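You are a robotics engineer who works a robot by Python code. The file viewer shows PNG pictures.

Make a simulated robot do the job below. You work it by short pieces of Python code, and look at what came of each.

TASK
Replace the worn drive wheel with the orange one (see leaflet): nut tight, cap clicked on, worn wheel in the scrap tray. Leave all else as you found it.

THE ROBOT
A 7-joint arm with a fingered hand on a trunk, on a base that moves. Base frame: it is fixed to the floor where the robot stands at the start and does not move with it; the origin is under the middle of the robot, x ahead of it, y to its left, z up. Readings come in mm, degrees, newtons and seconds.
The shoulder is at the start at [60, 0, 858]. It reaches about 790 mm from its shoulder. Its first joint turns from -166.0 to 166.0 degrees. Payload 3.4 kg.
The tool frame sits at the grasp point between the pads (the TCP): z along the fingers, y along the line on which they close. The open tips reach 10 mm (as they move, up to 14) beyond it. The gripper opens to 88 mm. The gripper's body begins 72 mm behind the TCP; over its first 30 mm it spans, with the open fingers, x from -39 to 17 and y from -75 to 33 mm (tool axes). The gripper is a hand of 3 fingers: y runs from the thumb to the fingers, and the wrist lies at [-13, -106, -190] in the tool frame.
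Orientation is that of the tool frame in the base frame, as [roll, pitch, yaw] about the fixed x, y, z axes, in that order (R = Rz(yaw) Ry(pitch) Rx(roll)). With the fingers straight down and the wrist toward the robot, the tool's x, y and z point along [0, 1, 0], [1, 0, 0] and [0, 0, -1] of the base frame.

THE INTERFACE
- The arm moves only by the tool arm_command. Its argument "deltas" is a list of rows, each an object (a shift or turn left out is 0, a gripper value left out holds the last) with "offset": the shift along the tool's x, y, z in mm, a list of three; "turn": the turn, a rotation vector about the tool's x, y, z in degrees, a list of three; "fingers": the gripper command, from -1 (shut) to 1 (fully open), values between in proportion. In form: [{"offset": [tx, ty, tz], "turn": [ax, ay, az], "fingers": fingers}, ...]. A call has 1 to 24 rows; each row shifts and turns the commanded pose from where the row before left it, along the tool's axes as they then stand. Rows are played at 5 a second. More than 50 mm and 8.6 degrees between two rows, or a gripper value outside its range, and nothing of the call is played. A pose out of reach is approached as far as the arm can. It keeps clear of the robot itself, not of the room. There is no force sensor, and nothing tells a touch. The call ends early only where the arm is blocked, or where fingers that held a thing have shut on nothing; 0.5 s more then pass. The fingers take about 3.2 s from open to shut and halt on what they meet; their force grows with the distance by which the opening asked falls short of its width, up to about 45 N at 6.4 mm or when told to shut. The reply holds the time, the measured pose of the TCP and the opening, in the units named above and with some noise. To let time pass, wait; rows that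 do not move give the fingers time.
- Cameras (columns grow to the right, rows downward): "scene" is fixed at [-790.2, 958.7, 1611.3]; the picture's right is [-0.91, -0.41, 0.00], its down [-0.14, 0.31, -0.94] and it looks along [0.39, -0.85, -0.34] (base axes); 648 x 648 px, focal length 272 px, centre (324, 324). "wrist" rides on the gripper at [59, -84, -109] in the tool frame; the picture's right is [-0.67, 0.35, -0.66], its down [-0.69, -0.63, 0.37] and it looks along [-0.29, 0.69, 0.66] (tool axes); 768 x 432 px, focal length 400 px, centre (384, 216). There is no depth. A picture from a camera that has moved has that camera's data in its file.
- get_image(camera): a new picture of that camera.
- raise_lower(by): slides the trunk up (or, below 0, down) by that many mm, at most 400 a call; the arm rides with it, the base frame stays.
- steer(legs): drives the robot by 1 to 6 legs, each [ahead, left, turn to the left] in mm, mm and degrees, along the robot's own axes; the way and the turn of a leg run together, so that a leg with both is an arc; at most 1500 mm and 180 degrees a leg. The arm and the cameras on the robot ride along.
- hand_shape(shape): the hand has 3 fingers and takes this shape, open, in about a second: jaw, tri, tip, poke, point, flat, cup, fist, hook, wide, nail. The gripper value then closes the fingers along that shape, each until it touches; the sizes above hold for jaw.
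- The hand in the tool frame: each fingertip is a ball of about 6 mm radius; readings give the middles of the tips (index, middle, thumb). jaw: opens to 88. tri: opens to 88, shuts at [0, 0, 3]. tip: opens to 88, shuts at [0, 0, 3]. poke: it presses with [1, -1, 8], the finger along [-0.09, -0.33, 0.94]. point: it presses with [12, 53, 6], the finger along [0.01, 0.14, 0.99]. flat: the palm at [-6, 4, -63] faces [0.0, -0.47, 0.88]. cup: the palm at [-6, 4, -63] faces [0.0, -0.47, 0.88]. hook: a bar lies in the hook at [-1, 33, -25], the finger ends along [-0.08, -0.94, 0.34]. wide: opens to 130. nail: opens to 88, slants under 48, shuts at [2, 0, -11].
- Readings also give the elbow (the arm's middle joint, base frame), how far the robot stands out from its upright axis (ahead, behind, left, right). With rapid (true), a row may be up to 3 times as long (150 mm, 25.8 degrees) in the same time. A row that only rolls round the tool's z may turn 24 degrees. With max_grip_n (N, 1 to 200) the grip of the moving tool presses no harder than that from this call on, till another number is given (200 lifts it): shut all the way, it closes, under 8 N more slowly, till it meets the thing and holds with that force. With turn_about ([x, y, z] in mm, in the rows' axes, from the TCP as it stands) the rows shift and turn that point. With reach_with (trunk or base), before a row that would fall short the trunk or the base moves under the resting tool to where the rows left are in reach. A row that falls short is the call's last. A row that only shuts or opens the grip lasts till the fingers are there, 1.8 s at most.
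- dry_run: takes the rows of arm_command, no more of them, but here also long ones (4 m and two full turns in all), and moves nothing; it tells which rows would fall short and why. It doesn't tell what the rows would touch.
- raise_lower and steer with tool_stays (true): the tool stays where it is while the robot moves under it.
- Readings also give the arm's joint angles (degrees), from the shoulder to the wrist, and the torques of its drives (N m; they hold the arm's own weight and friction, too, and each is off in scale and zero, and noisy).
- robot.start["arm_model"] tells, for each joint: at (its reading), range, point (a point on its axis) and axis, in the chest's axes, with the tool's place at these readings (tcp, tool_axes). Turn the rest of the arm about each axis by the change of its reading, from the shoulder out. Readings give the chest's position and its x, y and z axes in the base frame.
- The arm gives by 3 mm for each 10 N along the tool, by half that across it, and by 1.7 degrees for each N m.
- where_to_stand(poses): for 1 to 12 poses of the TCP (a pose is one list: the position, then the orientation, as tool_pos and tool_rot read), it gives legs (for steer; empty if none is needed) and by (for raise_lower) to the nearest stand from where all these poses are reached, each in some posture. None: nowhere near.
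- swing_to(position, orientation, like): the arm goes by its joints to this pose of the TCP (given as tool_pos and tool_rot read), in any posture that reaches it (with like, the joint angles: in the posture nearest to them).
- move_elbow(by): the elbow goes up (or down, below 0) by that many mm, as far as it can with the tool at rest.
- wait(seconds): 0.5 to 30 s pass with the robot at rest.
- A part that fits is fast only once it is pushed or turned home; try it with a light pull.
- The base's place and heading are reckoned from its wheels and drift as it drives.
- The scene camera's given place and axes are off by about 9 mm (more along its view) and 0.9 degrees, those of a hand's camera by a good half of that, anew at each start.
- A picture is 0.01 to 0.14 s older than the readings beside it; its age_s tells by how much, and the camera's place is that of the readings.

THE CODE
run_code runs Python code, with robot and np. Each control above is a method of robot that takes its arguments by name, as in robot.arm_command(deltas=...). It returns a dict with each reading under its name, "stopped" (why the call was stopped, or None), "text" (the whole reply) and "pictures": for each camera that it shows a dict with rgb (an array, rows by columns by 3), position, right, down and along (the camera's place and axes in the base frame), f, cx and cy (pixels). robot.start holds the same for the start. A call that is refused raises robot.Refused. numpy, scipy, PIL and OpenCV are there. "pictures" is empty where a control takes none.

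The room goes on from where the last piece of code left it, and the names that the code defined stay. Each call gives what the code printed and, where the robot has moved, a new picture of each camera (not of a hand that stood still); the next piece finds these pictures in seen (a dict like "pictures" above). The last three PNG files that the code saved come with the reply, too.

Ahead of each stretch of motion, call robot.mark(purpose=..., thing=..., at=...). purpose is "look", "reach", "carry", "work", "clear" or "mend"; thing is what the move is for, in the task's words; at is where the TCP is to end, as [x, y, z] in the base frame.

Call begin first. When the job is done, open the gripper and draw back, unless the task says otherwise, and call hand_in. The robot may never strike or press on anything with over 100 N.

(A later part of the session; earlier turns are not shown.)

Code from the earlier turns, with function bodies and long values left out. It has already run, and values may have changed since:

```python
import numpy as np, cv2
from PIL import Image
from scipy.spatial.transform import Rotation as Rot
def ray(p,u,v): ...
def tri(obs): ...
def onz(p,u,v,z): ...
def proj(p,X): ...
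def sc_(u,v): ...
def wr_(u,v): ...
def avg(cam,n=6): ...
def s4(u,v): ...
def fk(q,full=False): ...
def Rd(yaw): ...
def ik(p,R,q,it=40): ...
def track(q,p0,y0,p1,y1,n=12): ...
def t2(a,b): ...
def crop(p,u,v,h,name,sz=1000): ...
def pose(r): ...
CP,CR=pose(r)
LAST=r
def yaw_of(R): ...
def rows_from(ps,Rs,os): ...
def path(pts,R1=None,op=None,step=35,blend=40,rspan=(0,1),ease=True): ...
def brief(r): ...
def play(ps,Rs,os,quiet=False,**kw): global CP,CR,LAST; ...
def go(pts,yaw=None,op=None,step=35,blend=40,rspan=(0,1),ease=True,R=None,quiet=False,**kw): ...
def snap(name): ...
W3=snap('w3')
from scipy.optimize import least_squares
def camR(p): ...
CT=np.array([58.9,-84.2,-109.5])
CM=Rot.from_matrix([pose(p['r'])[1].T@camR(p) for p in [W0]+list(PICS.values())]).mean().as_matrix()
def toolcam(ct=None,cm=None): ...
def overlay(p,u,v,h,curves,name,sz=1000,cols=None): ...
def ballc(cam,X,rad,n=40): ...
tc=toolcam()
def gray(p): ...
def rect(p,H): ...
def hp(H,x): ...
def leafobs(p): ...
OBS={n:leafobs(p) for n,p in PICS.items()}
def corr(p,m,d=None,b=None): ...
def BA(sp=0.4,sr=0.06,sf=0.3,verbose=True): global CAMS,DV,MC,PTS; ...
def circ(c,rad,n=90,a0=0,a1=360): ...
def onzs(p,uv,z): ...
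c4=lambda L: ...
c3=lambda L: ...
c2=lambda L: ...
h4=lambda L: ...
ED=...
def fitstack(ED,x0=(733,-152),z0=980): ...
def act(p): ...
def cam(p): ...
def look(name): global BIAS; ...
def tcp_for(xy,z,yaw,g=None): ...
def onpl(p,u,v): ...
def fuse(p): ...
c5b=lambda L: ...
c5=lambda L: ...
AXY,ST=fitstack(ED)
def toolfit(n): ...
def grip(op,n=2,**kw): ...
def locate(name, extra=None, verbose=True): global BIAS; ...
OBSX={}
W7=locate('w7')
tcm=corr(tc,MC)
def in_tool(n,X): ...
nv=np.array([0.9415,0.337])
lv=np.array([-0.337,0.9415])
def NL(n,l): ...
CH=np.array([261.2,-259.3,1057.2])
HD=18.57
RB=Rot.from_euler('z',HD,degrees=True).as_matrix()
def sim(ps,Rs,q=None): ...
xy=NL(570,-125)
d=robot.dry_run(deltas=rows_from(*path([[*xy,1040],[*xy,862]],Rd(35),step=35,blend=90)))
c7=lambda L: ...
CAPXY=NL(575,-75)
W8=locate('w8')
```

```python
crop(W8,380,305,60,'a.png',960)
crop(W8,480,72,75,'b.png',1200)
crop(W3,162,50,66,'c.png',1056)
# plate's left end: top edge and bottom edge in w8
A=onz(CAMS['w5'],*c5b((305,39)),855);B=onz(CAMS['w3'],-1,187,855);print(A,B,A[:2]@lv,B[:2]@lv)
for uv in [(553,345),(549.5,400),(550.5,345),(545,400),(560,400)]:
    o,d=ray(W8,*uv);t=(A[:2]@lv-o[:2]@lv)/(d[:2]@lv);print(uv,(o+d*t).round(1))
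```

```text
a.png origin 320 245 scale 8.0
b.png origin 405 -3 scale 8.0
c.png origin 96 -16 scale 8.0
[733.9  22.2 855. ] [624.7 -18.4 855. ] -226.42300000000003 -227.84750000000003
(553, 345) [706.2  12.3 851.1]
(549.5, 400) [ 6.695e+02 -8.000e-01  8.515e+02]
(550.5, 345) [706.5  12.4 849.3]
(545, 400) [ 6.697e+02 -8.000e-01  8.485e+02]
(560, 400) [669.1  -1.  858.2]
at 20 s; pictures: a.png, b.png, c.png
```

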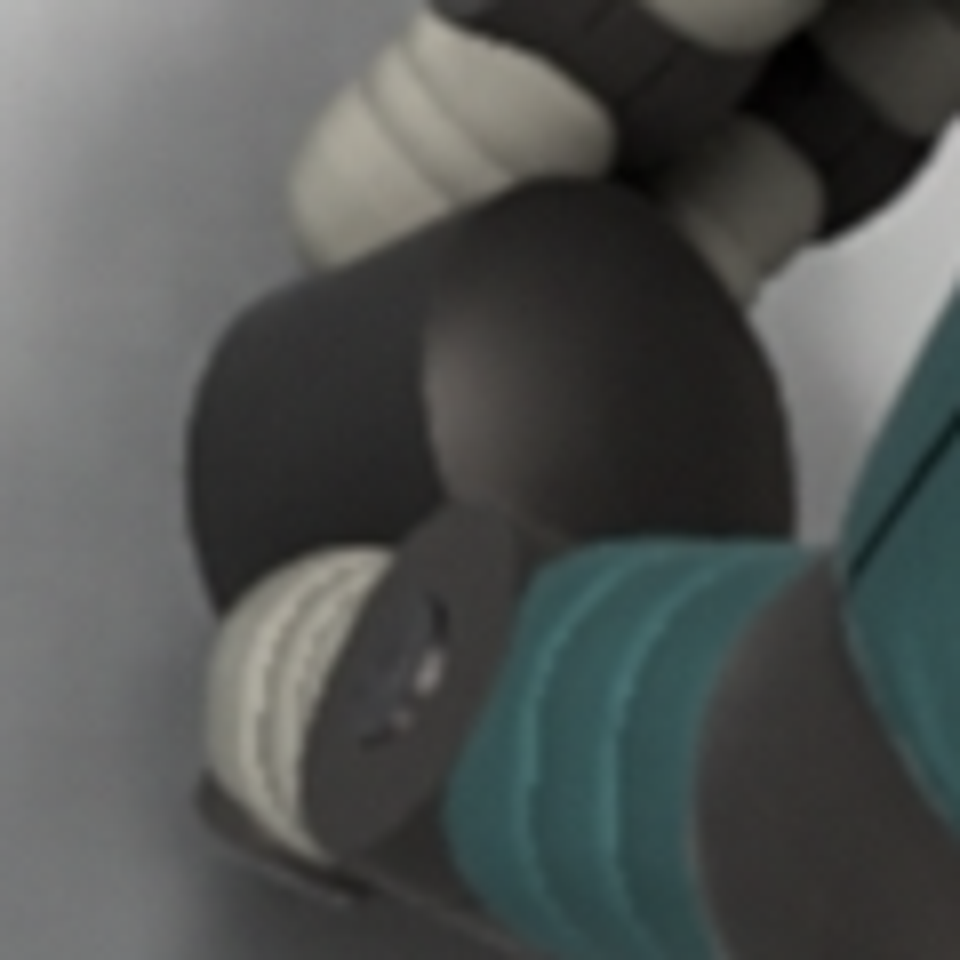

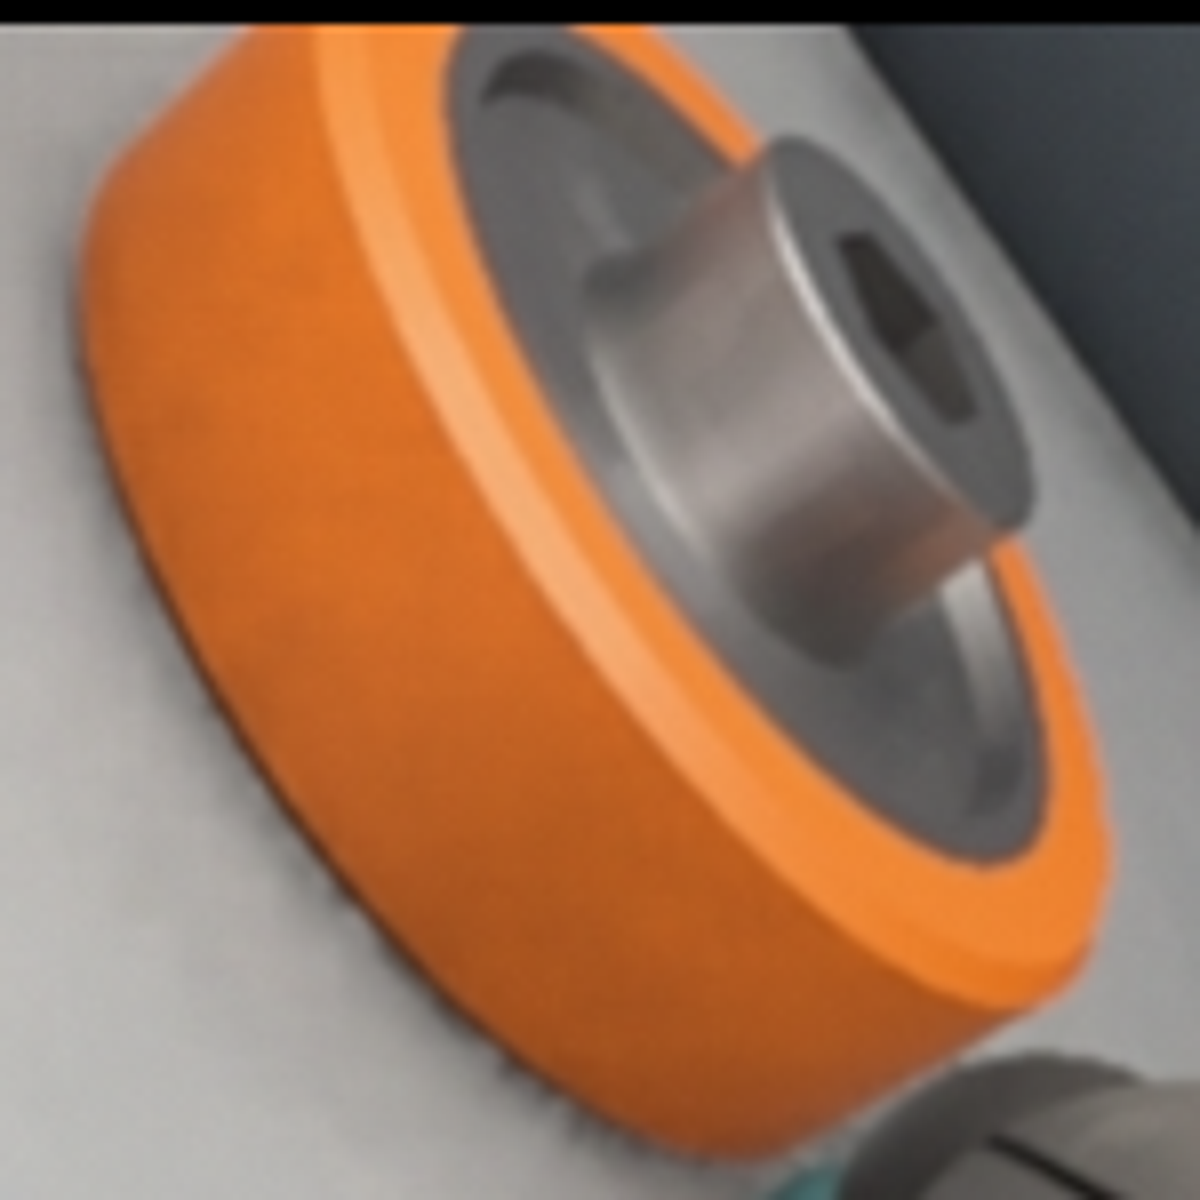

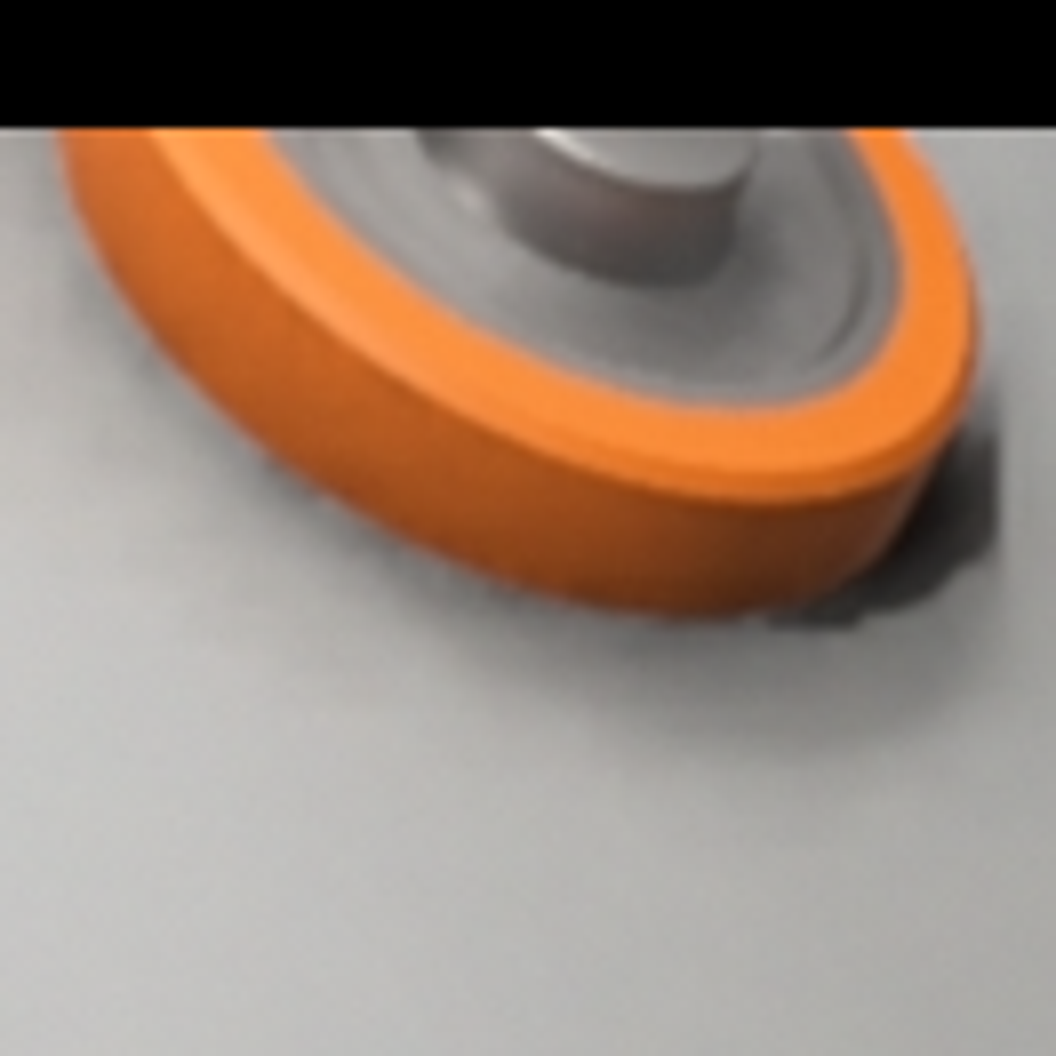

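```python
r=go([[*CAPXY,860]],step=6,op=0,max_grip_n=12)
W9=locate('w9')
crop(W9,380,305,60,'a.png',960)
o8=lambda L:np.array(L)/8+[405,-3];o3=lambda L:np.array(L)/8+[96,-16]
EO={'bot':[('w8',o8([(82,290),(110,460),(200,665),(340,870),(500,1040),(640,1140),(730,1160)])),('w3',o3([(70,220),(160,355),(330,495),(520,590),(680,618),(800,598)]))],
'topo':[('w8',o8([(315,70),(350,245),(440,440),(590,660),(760,860),(900,975),(1000,1008)])),('w3',o3([(175,180),(280,305),(440,420),(620,488),(780,505),(900,478)]))],
'topi':[('w8',o8([(443,100),(480,280),(600,495),(760,710),(900,840),(990,868),(1050,780),(1030,650),(650,80)])),('w3',o3([(290,175),(400,280),(560,372),(740,410),(860,375),(903,280),(880,185)]))],
'hubtop':[('w8',o8([(768,170),(790,132),(870,180),(960,295),(1030,450),(1020,533),(940,475),(850,365),(790,255)])),('w3',o3([(560,148),(630,183),(700,192),(750,165)]))]}
OXY,OST=fitstack(EO,(820,190),880)
```

```text
STOPPED time: 21.3
tool_pos: [570.6, 122.9, 863.5]
tool_rot: [-179.8, 0.2, 110.0]
opening: 0.0
shape: jaw
fingertips: [[5.3, 3.1, 3.8], [-8.0, 3.6, 3.3], [0.2, -7.7, 1.5]]
joint angles: [-10.3, 30.0, 38.6, 118.7, -87.1, 40.2, 112.1]
joint torques: [0.08, -9.14, 1.77, -4.5, -0.36, 0.19, 0.13]
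elbow: [443.0, -146.5, 1269.9]
joints allow a turn about the tool's z of: [140.0, -360.0]
trunk travel left (down, up): [-530.0, 60.0]
robot x, y, heading: [262.9, -259.5, 18.3]
stands out: [452.0, 271.0, 341.0, 273.0]
chest position: [262.3, -259.9, 1056.1]
chest axes: [[0.948, 0.3184, 0.0003], [-0.3184, 0.948, -0.001], [-0.0006, 0.0008, 1.0]]
stopped in row 5: the held thing left the tool; the commanded pose is now the measured one
t 21.3 pos [570.6, 122.9, 863.5] rot [-179.8, 0.2, 110.0] err [ 4.  -0.3  3.5] [-0.3  0.1 -0. ] open 0.0 stopped stopped in row 5: the held thing left the tool; the commanded pose is now the measured one
   tips [[5.3, 3.1, 3.8], [-8.0, 3.6, 3.3], [0.2, -7.7, 1.5]] q [-10.3, 30.0, 38.6, 118.7, -87.1, 40.2, 112.1] tau [0.08, -9.14, 1.77, -4.5, -0.36, 0.19, 0.13]
w9 0 marks; d [0. 0. 0. 0. 0. 0.] tool [571.1 123.  863.3] bias [ 4.4 -0.1  3.3] rot err [-0.27  0.02  0.02] axis in tool [-315.2   56.5]
a.png origin 320 245 scale 8.0
axis [809.18 207.69] rms 0.62
{'bot': array([851.3,  61.6]), 'topo': array([881.7,  63.2]), 'topi': array([885.3,  49. ]), 'hubtop': array([901.2,  22.1])}
at 21 s; pictures: scene, wrist, a.png
```

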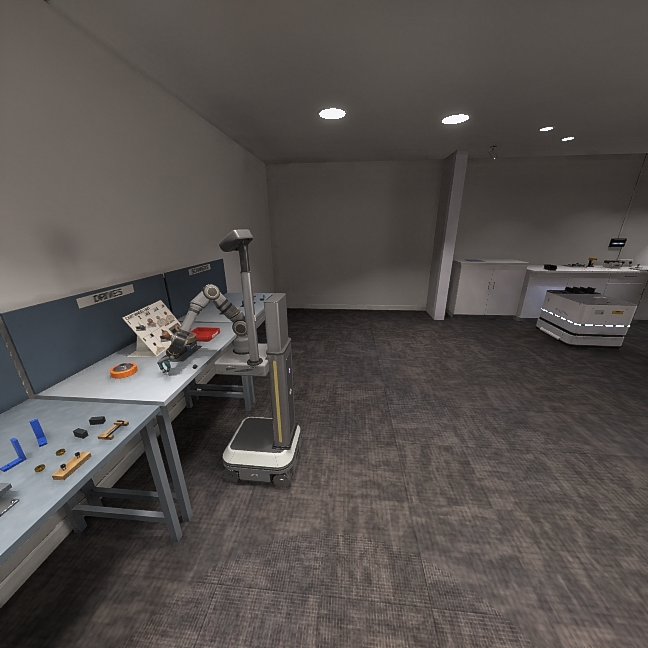

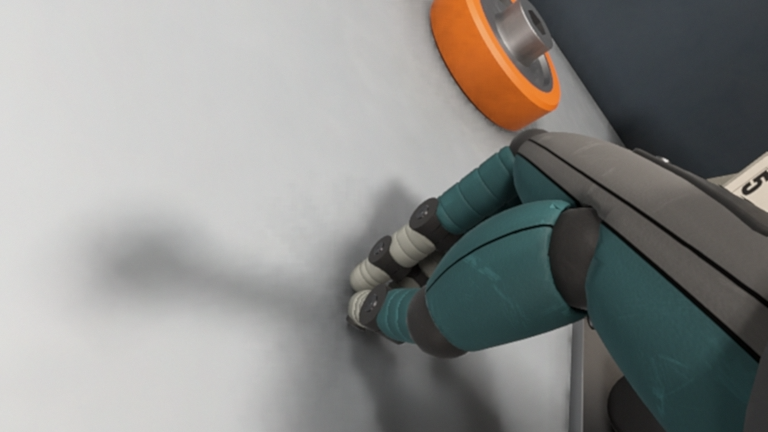

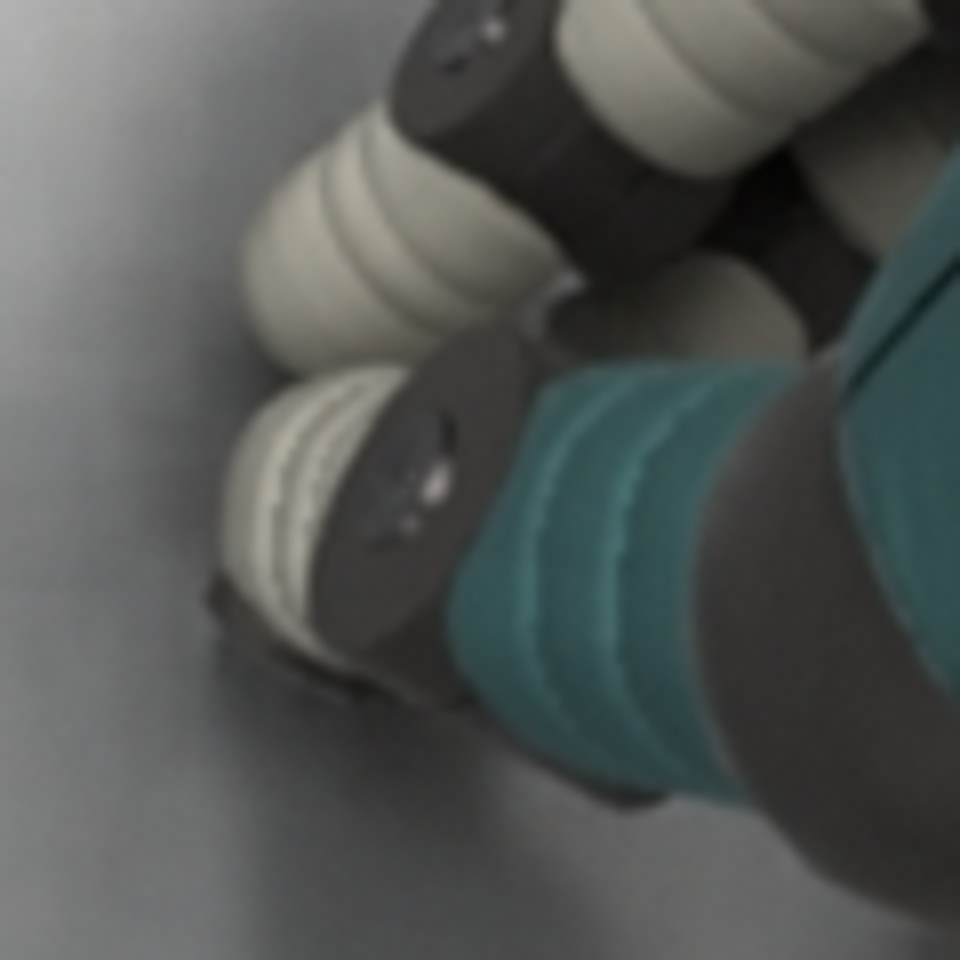

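```python
CP,CR=toolfit('w9')
S1=robot.get_image(camera='scene')['pictures']['scene']
crop(S1,185,365,45,'a.png',1080)
crop(seen['scene'],185,365,45,'b.png',1080)
crop(S1,220,440,120,'c.png',1080)
```

```text
a.png origin 140 320 scale 12.0
b.png origin 140 320 scale 12.0
c.png origin 100 320 scale 4.5
at 22 s; pictures: a.png, b.png, c.png
```

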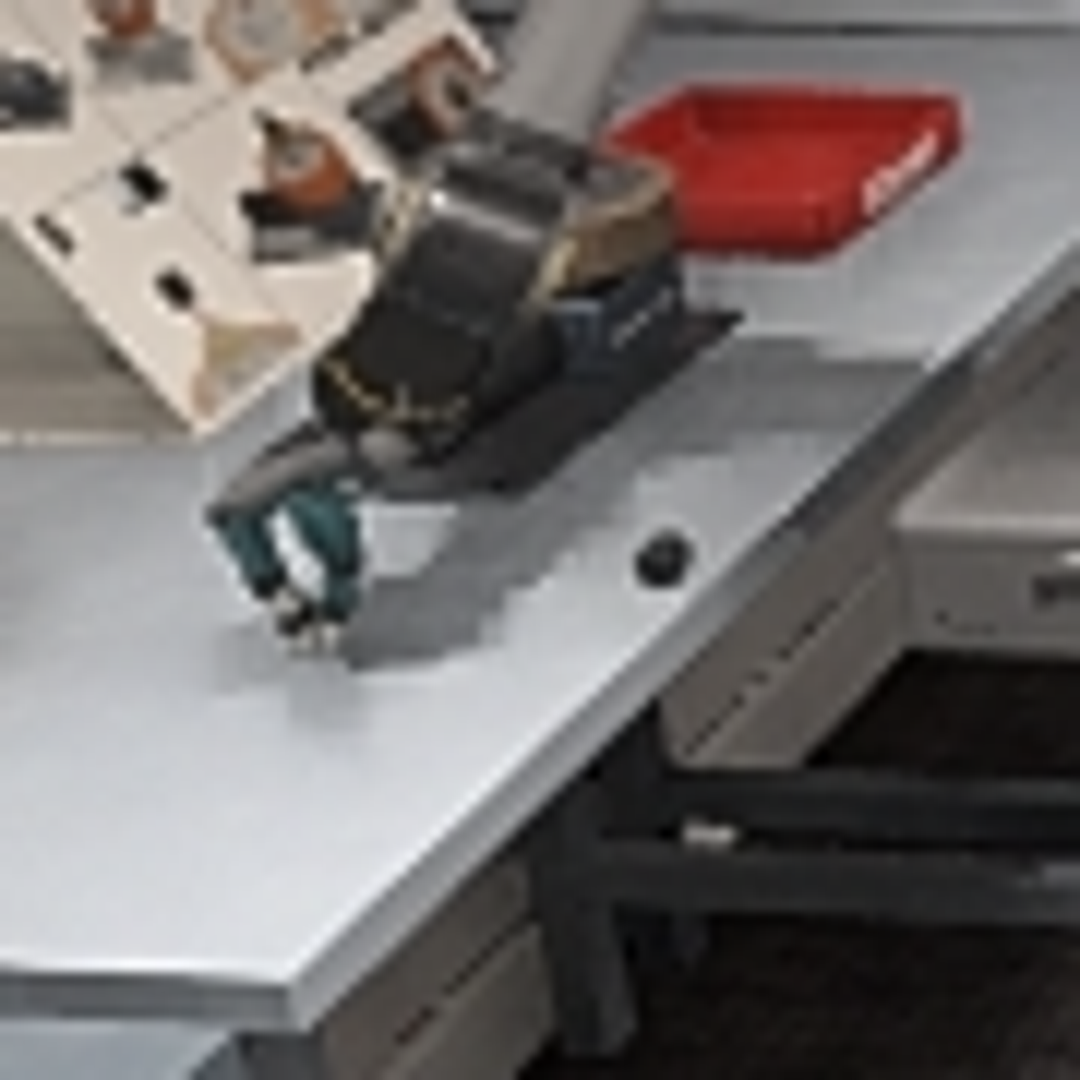

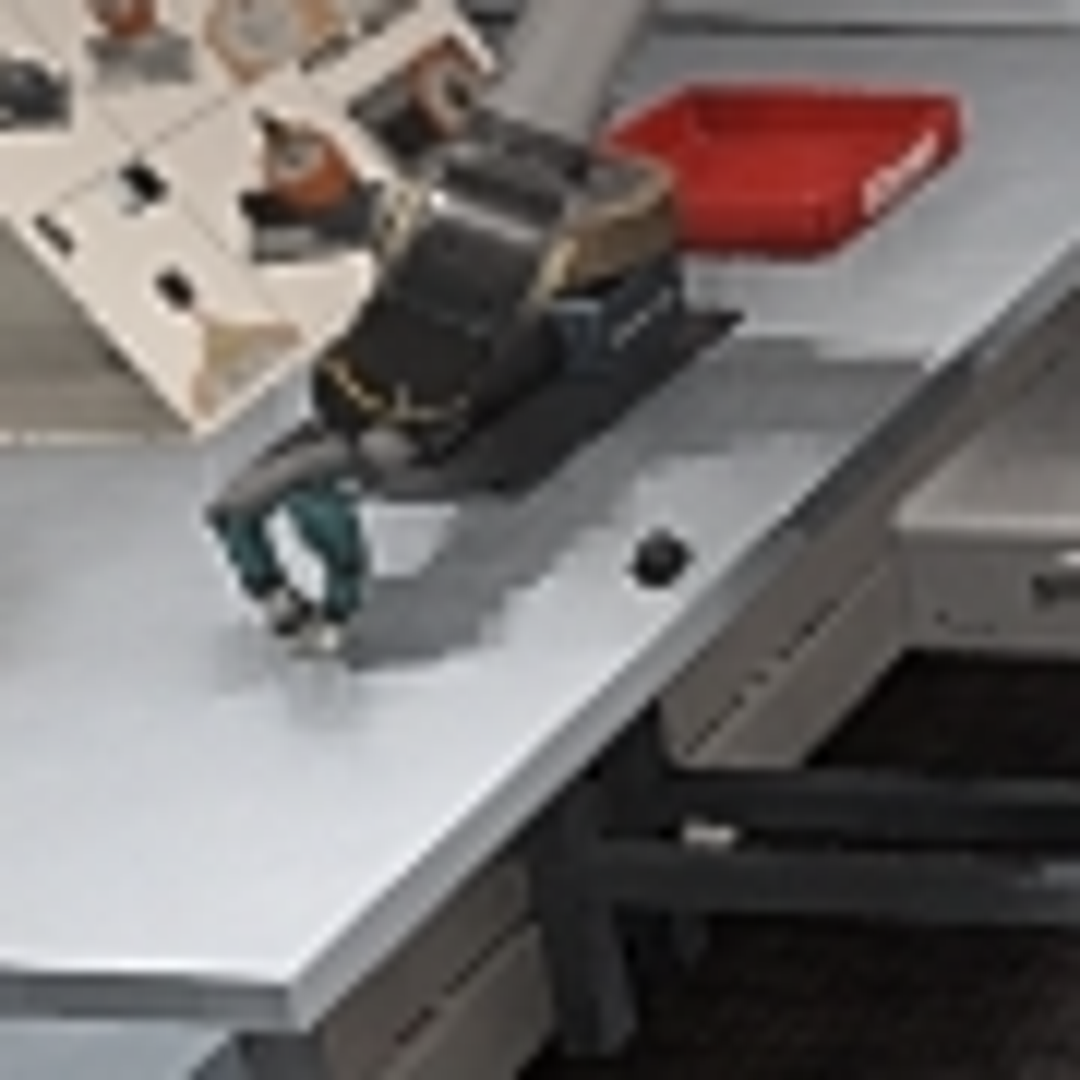

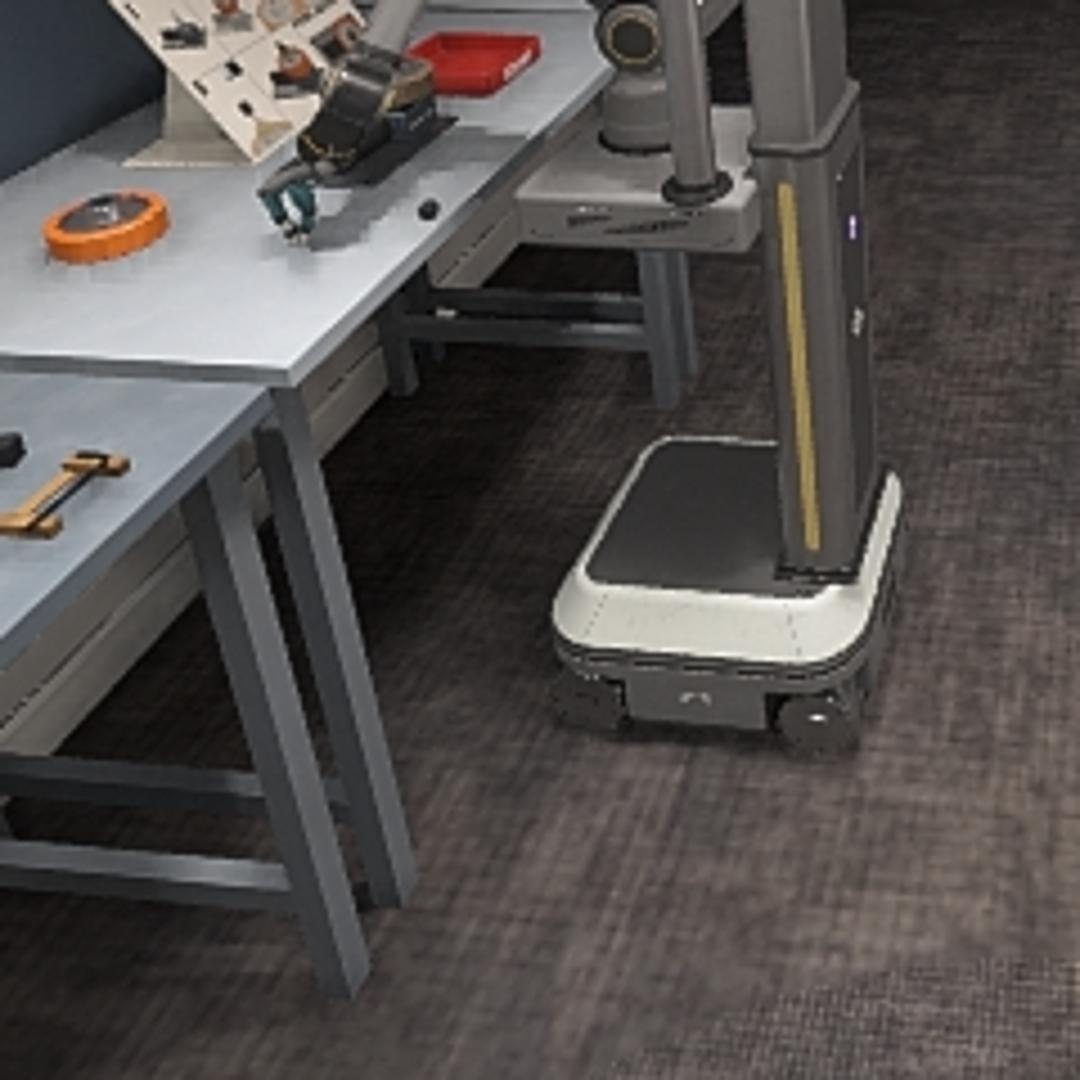

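```python
sa=lambda L:np.array(L)/12+[140,320]
KX=np.array([(624.7,-18.4,853),(698,-234,853),(831,-1.6,853),(571,123,860),(809,207.7,884)]);KU=np.r_[sa([(520,492),(744,316),(198,440),(308,640)]),[[80+262/6,270+586/6]]]
def scam(d):return corr(S1,np.r_[d,0])
so=least_squares(lambda d:np.r_[d/[6,6,12,.6,.6,.6],((proj(scam(d),KX)-KU)/0.5).ravel()],np.zeros(6));SD=so.x;print(SD.round(2),so.fun.round(1))
cp=onzs(scam(SD),sa([(662,559)]),860)[0];print('cap',cp.round(),cp[:2]@nv,cp[:2]@lv)
e=onzs(scam(SD),sa([(290,985),(700,585)]),850);print('edge',e[:,:2]@nv)
def camat(p,R):
    C=R@CM;return corr(dict(position=np.array(p)+R@CT,right=C[:,0],down=C[:,1],along=C[:,2],f=399.8,cx=384.,cy=216.),MC)
for p,yw in [((571,123,1000),-40),((571,123,1020),-60),((571,123,1020),-80),((571,123,1020),-100),((560,80,1020),-80),((560,80,1020),-100),((600,50,1040),-100),((600,50,1040),-120),((520,40,960),20),((520,40,960),-20),((520,40,960),-60),((500,-10,940),0)]:
    uv=proj(camat(p,Rd(yw)),cp);ps,Rs,_=path([p],Rd(yw),step=20);print(p,yw,uv.round(),sim(ps,Rs)[-1])
```

```text
[-1.18 -1.7   0.47  0.47 -0.58  0.39] [-0.2 -0.3  0.   0.8 -1.   0.6 -2.3  1.1 -0.1 -0.3  1.3 -0.2  1.9 -0.5
 -0.9 -0.2]
cap [487.   4. 860.] 459.85824399670474 -160.265733055521
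edge [431.20325172 439.0343028 ]
(571, 123, 1000) -40 [395. 455.] (array([-22.,  33.,  39.,  84., -52.,  92., 127.]), True)
(571, 123, 1020) -60 [388. 384.] (array([-28.,  39.,  33.,  69., -45., 106., 137.]), True)
(571, 123, 1020) -80 [382. 322.] (array([-39.,  44.,  13.,  56., -29., 113., 146.]), True)
(571, 123, 1020) -100 [363. 268.] (array([-50.,  49., -16.,  45.,  -4., 115., 153.]), False)
(560, 80, 1020) -80 [349. 349.] (array([-25.,  34.,  30.,  75., -33., 108., 153.]), True)
(560, 80, 1020) -100 [339. 304.] (array([-34.,  37.,  12.,  66., -18., 113., 163.]), True)
(600, 50, 1040) -100 [351. 363.] (array([-32.,  35.,   6.,  65., -19., 114., 154.]), True)
(600, 50, 1040) -120 [343. 312.] (array([-38.,  39., -12.,  59.,  -2., 115., 165.]), False)
(520, 40, 960) 20 [239. 444.] (array([ -1., -13.,  43., 138., -37.,  28.,  73.]), True)
(520, 40, 960) -20 [300. 419.] (array([ -8.,   6.,  47., 124., -47.,  64., 120.]), True)
(520, 40, 960) -60 [330. 365.] (array([-16.,  23.,  40., 106., -39.,  89., 149.]), True)
(500, -10, 940) 0 [235. 336.] (array([ -7., -16.,  43., 145., -39.,  39.,  98.]), True)
at 22 s; pictures: none, as the robot has not moved
```

```python
tgt=[512,8,935]
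print(proj(camat(tgt,Rd(-20)),cp))
pp=path([[CP[0],CP[1],935],tgt],Rd(-20),op=50,step=30,blend=45,rspan=(0.15,1))
d=robot.dry_run(deltas=rows_from(*pp));print(d['text'])
if 'every row' in d['text']:
    robot.mark(purpose='mend',thing='cap',at=tgt)
    r=play(*pp)
    W10=locate('w10');uv=proj(W10,cp);crop(W10,*uv,70,'a.png',1120)
```

```text
[272.11773041 385.67381964]
every row is in reach
fingertips at the last pose, as now bent (base frame): [[513.0, 13.0, 932.0], [507.0, -2.0, 932.0], [504.0, 9.0, 933.0]]
t 24.6 pos [509.0, 7.5, 934.0] rot [179.9, -0.1, 69.8] err [-3.  -0.5 -1. ] [ 0.1 -0.1 -0.2] open 49.6 stopped None
   tips [[5.2, 30.1, 3.4], [-9.1, 30.8, 3.5], [-0.8, -32.3, 2.6]] q [-8.0, 2.1, 46.1, 133.0, -47.0, 58.2, 123.2] tau [0.08, -4.44, 0.62, -4.61, -0.42, 0.27, 0.12]
w10 5 marks; d [-0.23  1.   -0.92  0.01  0.04  0.12] tool [509.3   8.7 933. ] bias [-2.7  0.7 -2. ] rot err [ 0.01 -0.05 -0.08] axis in tool [-76.1 265. ]
a.png origin 207 310 scale 8.0
at 25 s; pictures: scene, wrist, a.png
```

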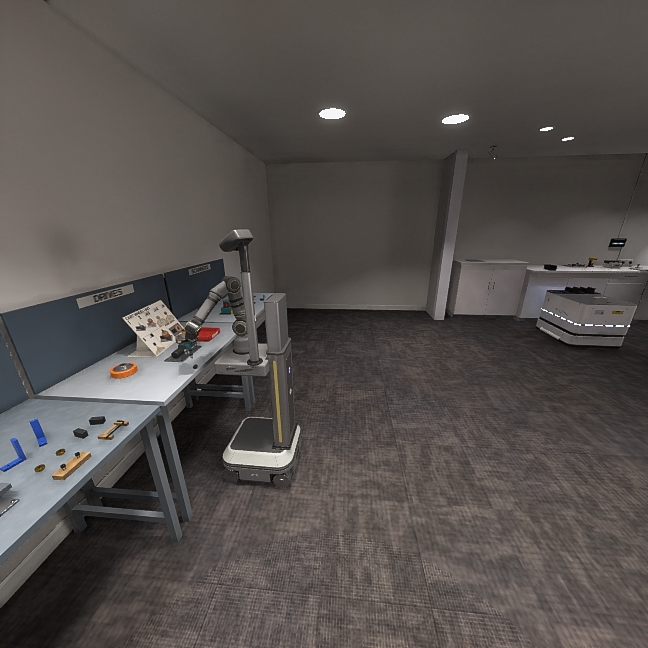

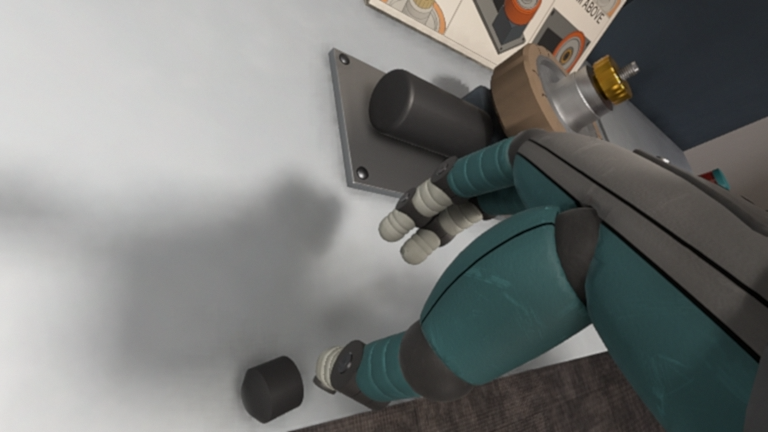

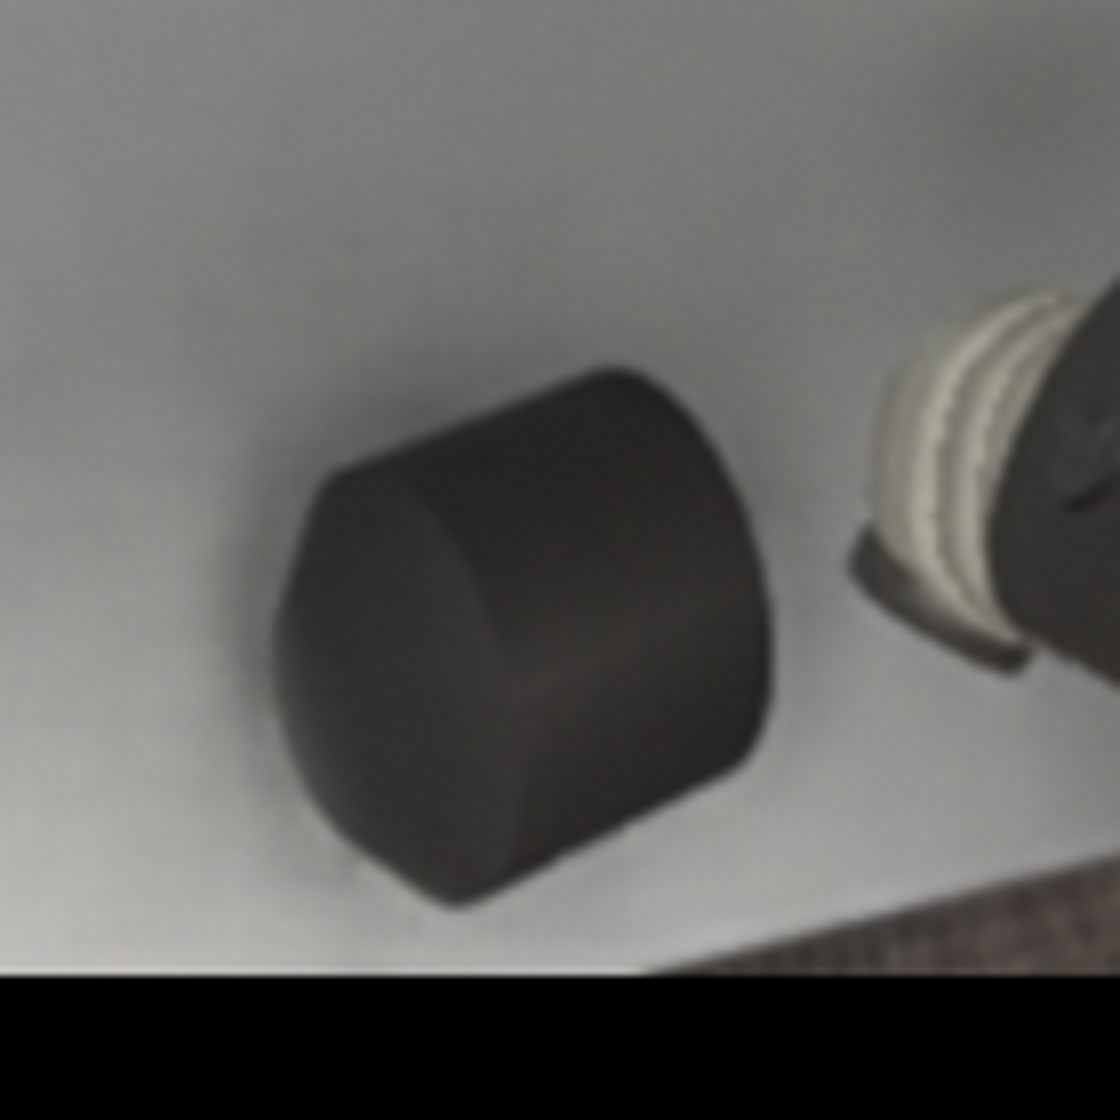

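```python
k10=lambda L:np.array(L)/8+[207,310]
W10=locate('w10',dict(sFL=np.array([344.5,59.5]),sNL=np.array([362,173.5])))
def circ3(c,ax,rad,n=180):
    ax=np.array(ax,float)/np.linalg.norm(ax);a=np.cross(ax,[0.3,0.2,1.0]) if abs(ax[2])<0.8 else np.cross(ax,[1.,0,0]);a/=np.linalg.norm(a);b=np.cross(ax,a);t=np.linspace(0,2*np.pi,n+1)[:,None]
    return c+rad*(a*np.cos(t)+b*np.sin(t))
def dcurve(C,uv):
    A=C[:-1];B=C[1:]-A;out=[]
    for q in np.atleast_2d(uv):
        t=np.clip(((q-A)*B).sum(1)/(B*B).sum(1),0,1);D=q-A-t[:,None]*B;i=np.argmin((D*D).sum(1));out.append((B[i,0]*D[i,1]-B[i,1]*D[i,0])/np.linalg.norm(B[i]))
    return np.array(out)
e1=k10([(335,473),(400,478),(460,555),(505,660),(522,780),(500,875),(455,908)]);e2=k10([(615,366),(680,405),(740,510),(773,640),(765,730),(745,765)])
def capm(x):
    a=np.array([np.cos(np.radians(x[3])),np.sin(np.radians(x[3])),0]);return circ3(x[:3]+a*x[4]/2,a,x[5]),circ3(x[:3]-a*x[4]/2,a,x[5])
def f(x):
    A,B=capm(x);return np.r_[dcurve(proj(W10,A),e1)/.4,dcurve(proj(W10,B),e2)/.4,(x[5]-11.9)/0.15,(x[2]-862)/1.5]
so=least_squares(f,[487,0,862,110,16.5,12]);CAPL=so.x;print(CAPL.round(1),so.fun.round(1),CAPL[:2]@nv,CAPL[:2]@lv)
print('edge n',onzs(W10,[(290,431),(605,351)],850)[:,:2]@nv)
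overlay(W10,277,380,70,[proj(W10,c[::4]) for c in capm(CAPL)],'a.png',1120)
overlay(W10,570,90,80,[proj(W10,circ([*AXY,z],rr,50)) for k,(z,rr) in ST.items() if 'cap' not in k],'b.png',1280)
```

```text
w10 7 marks; d [ 1.35  2.71 -0.21  0.09  0.04 -0.04] tool [510.6  10.4 933.6] bias [-1.4  2.4 -1.4] rot err [ 0.09 -0.04 -0.24] axis in tool [-77.4 264.5]
[485.5   6.2 876.2 121.7  16.8  13.7] [ 24.2   3.8 -16.1 -24.6 -15.6   6.8  24.2  19.8  -2.  -18.8 -14.7   3.4
  15.4  12.3   9.5] 459.1386218438448 -157.80722058739235
edge n [438.49644062 437.10997859]
a.png origin 207 310 scale 8.0
b.png origin 490 10 scale 8.0
at 25 s; pictures: a.png, b.png
```

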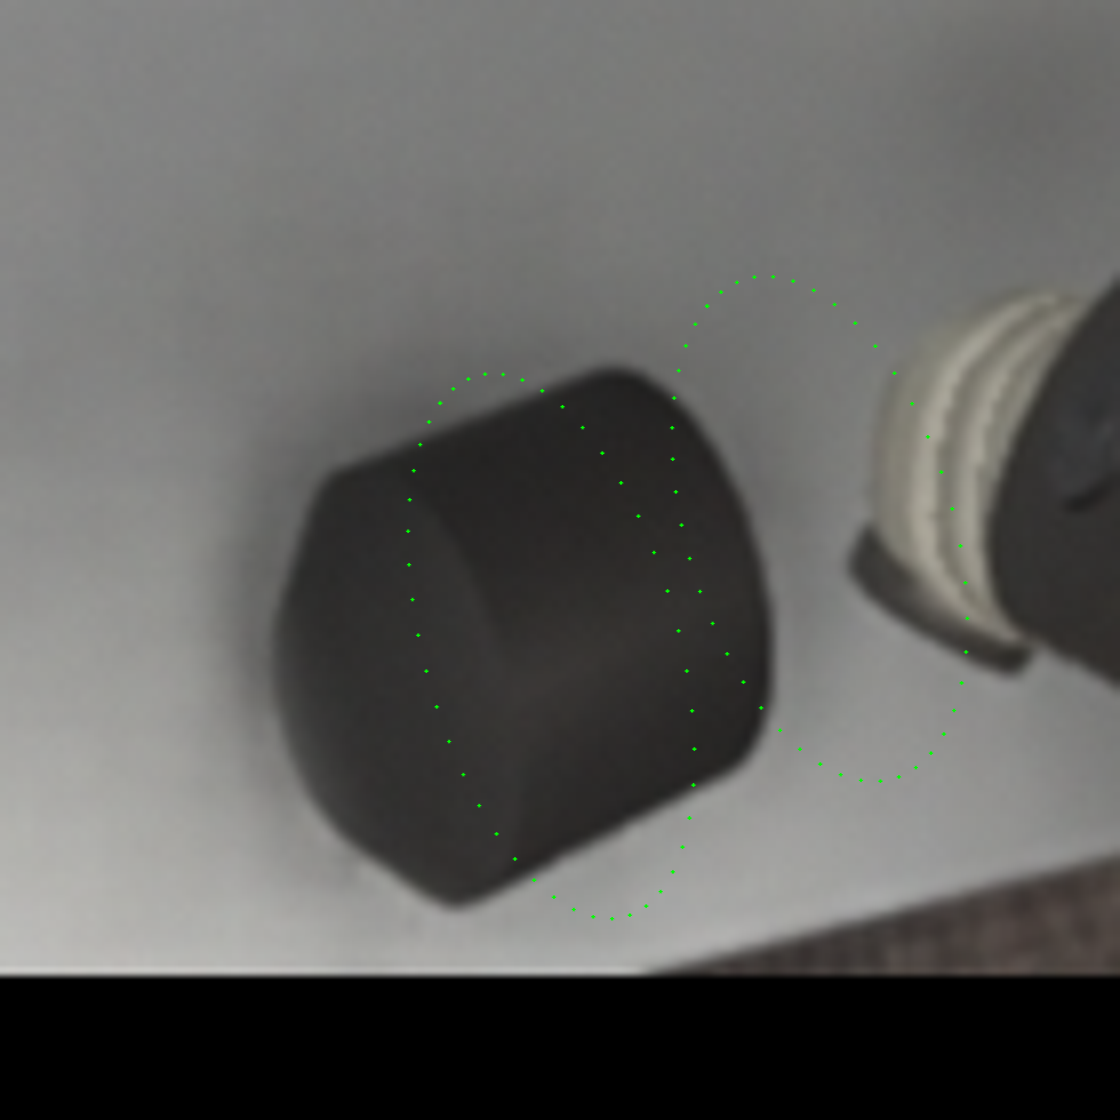

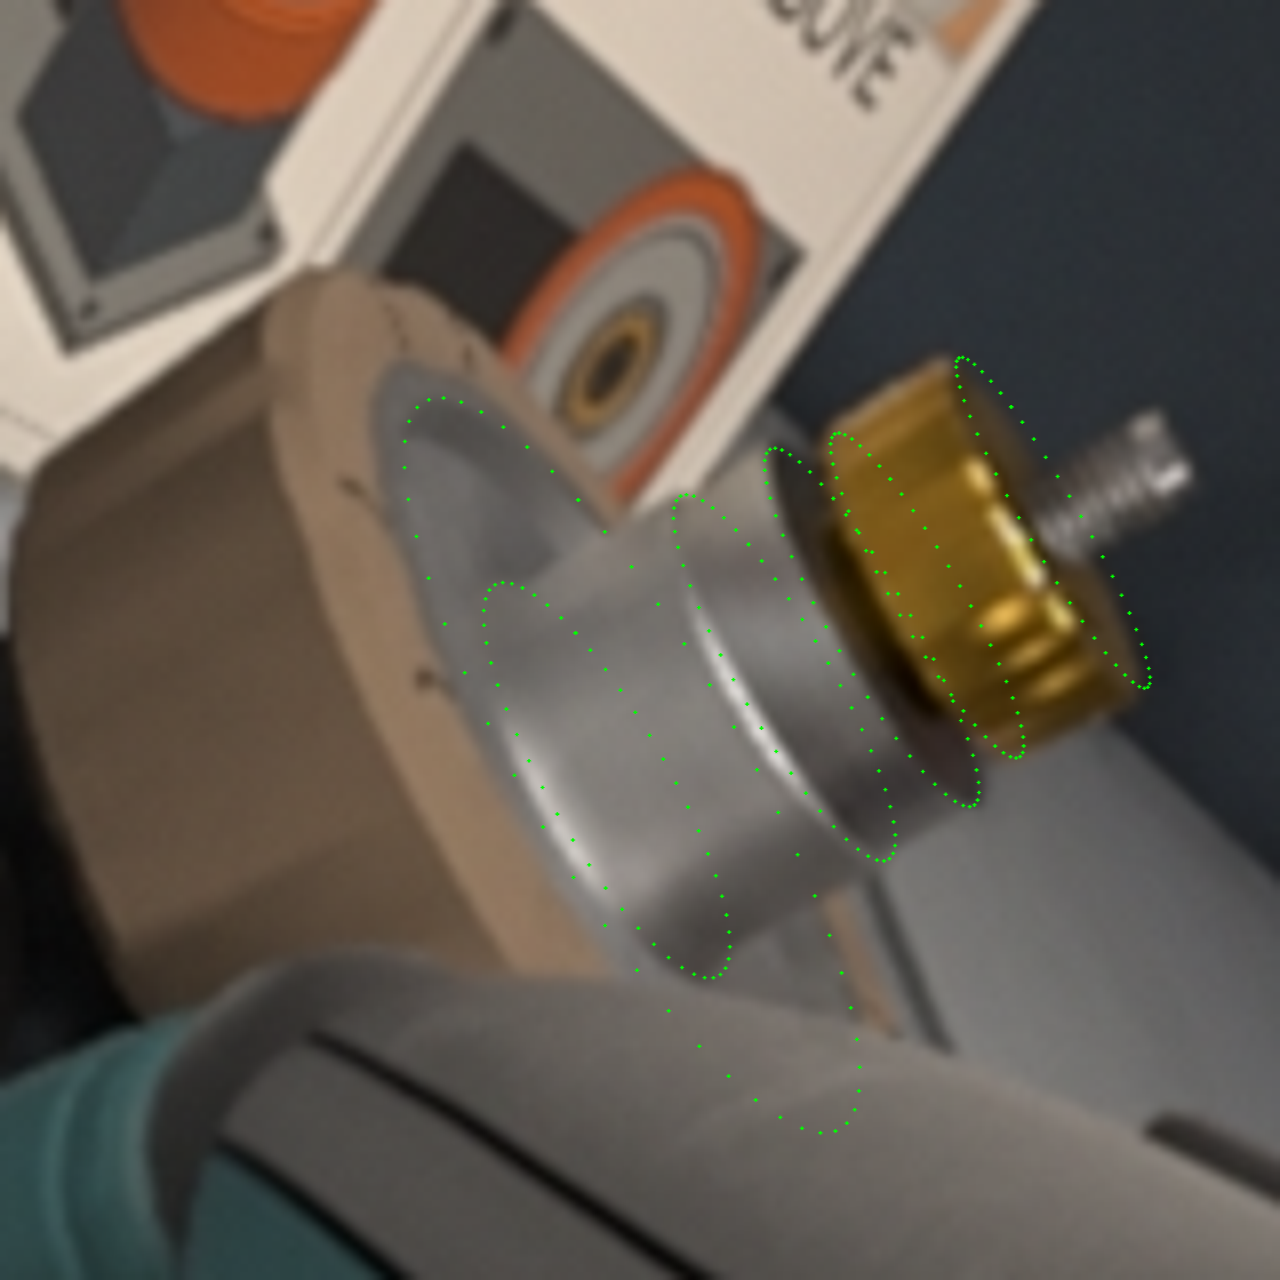

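```python
b10=lambda L:np.array(L)/8+[490,10]
OBS['w10']=dict(OBSX['w10']);OBS['w10'].update(kA=b10((422,679)),kB=b10((349,486)),stud=b10((1177,442)))
OBS['w7']=dict(OBSX['w7']);OBS['w7'].update(stud=c7((574,600)),kD=c7((287,146)),kE=c7((478,232)),sFL=np.array([36,159]))
BA(sp=0.7,sr=0.07)
AXY,ST=fitstack(ED);tcm=corr(tc,MC)
W10=CAMS['w10']
x0=onzs(W10,k10([(540,630)]),862)[0]
so=least_squares(f,[*x0,110,16.5,12]);CAPL=so.x;print(CAPL.round(1),so.fun.round(1),CAPL[:2]@nv,CAPL[:2]@lv)
overlay(W10,277,380,70,[proj(W10,c[::4]) for c in capm(CAPL)],'a.png',1120)
print(toolfit('w10')[0]-CP)
```

```text
mount [-1.15 -0.06  4.07 -0.01  0.27 -0.4  -0.63] +- [0.46 0.58 2.21 0.16 0.12 0.18 0.29] base [ 4.2  -0.65 -0.27]
w2 [-0.24  0.36  0.16  0.12 -0.03  0.15] rms 0.11 79
w3 [ 0.31 -0.15 -0.76 -0.01  0.1   0.08] rms 0.25 36
w4 [ 0.74 -0.47 -0.35 -0.1  -0.   -0.08] rms 0.24 34
w0 [ 0.07 -0.56  0.1  -0.05 -0.05  0.  ] rms 0.22 23
w1 [-0.05  0.56 -0.03  0.09 -0.02 -0.01] rms 0.14 61
w5 [-0.19  0.33 -0.49 -0.1  -0.03 -0.18] rms 0.16 30
w10 [-0.85  0.34  1.37  0.1   0.08  0.04] rms 12.8 10
w7 [ 0.18 -0.42  0.26 -0.05 -0.08 -0.04] rms 0.12 32
{'kA': [681.5, -142.9, 950.9], 'kB': [707.0, -108.1, 951.3], 'kC': [726.0, -101.7, 954.4], 'kD': [771.0, -116.3, 954.4], 'kE': [783.9, -134.0, 954.1], 'kF': [782.5, -181.1, 953.0], 'kG': [733.4, -209.8, 954.3], 'kH': [703.0, -200.6, 952.6], 'kI': [691.8, -189.0, 949.6], 'sFL': [729.2, 7.3, 856.4], 'sNL': [632.8, -27.3, 856.3], 'sNR': [703.7, -227.0, 857.7], 'stud': [730.5, -153.9, 1011.0]}
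axis [ 733.68 -155.19] rms 0.46
{'capbot': array([995.7,  11.6]), 'captop': array([1012.2,   12.1]), 'ring': array([952.5,  44. ]), 'hubbot': array([949.7,  24.2]), 'nuttop': array([994.3,  18.6]), 'hubtop': array([968.2,  21.5]), 'washtop': array([977.2,  20.7]), 'nutbot': array([982.8,  18.8])}
[482.    3.5 862.1 122.2  15.8  11.9] [-0.4  0.1 -0.6  0.4  0.4 -0.9 -0.2  0.8 -0.1 -1.1  0.1  0.8  0.5  0.1
  0. ] 454.94455563618544 -159.12022092008252
a.png origin 207 310 scale 8.0
[-3.51873625  0.13919809  0.15422447]
at 25 s; pictures: a.png
```

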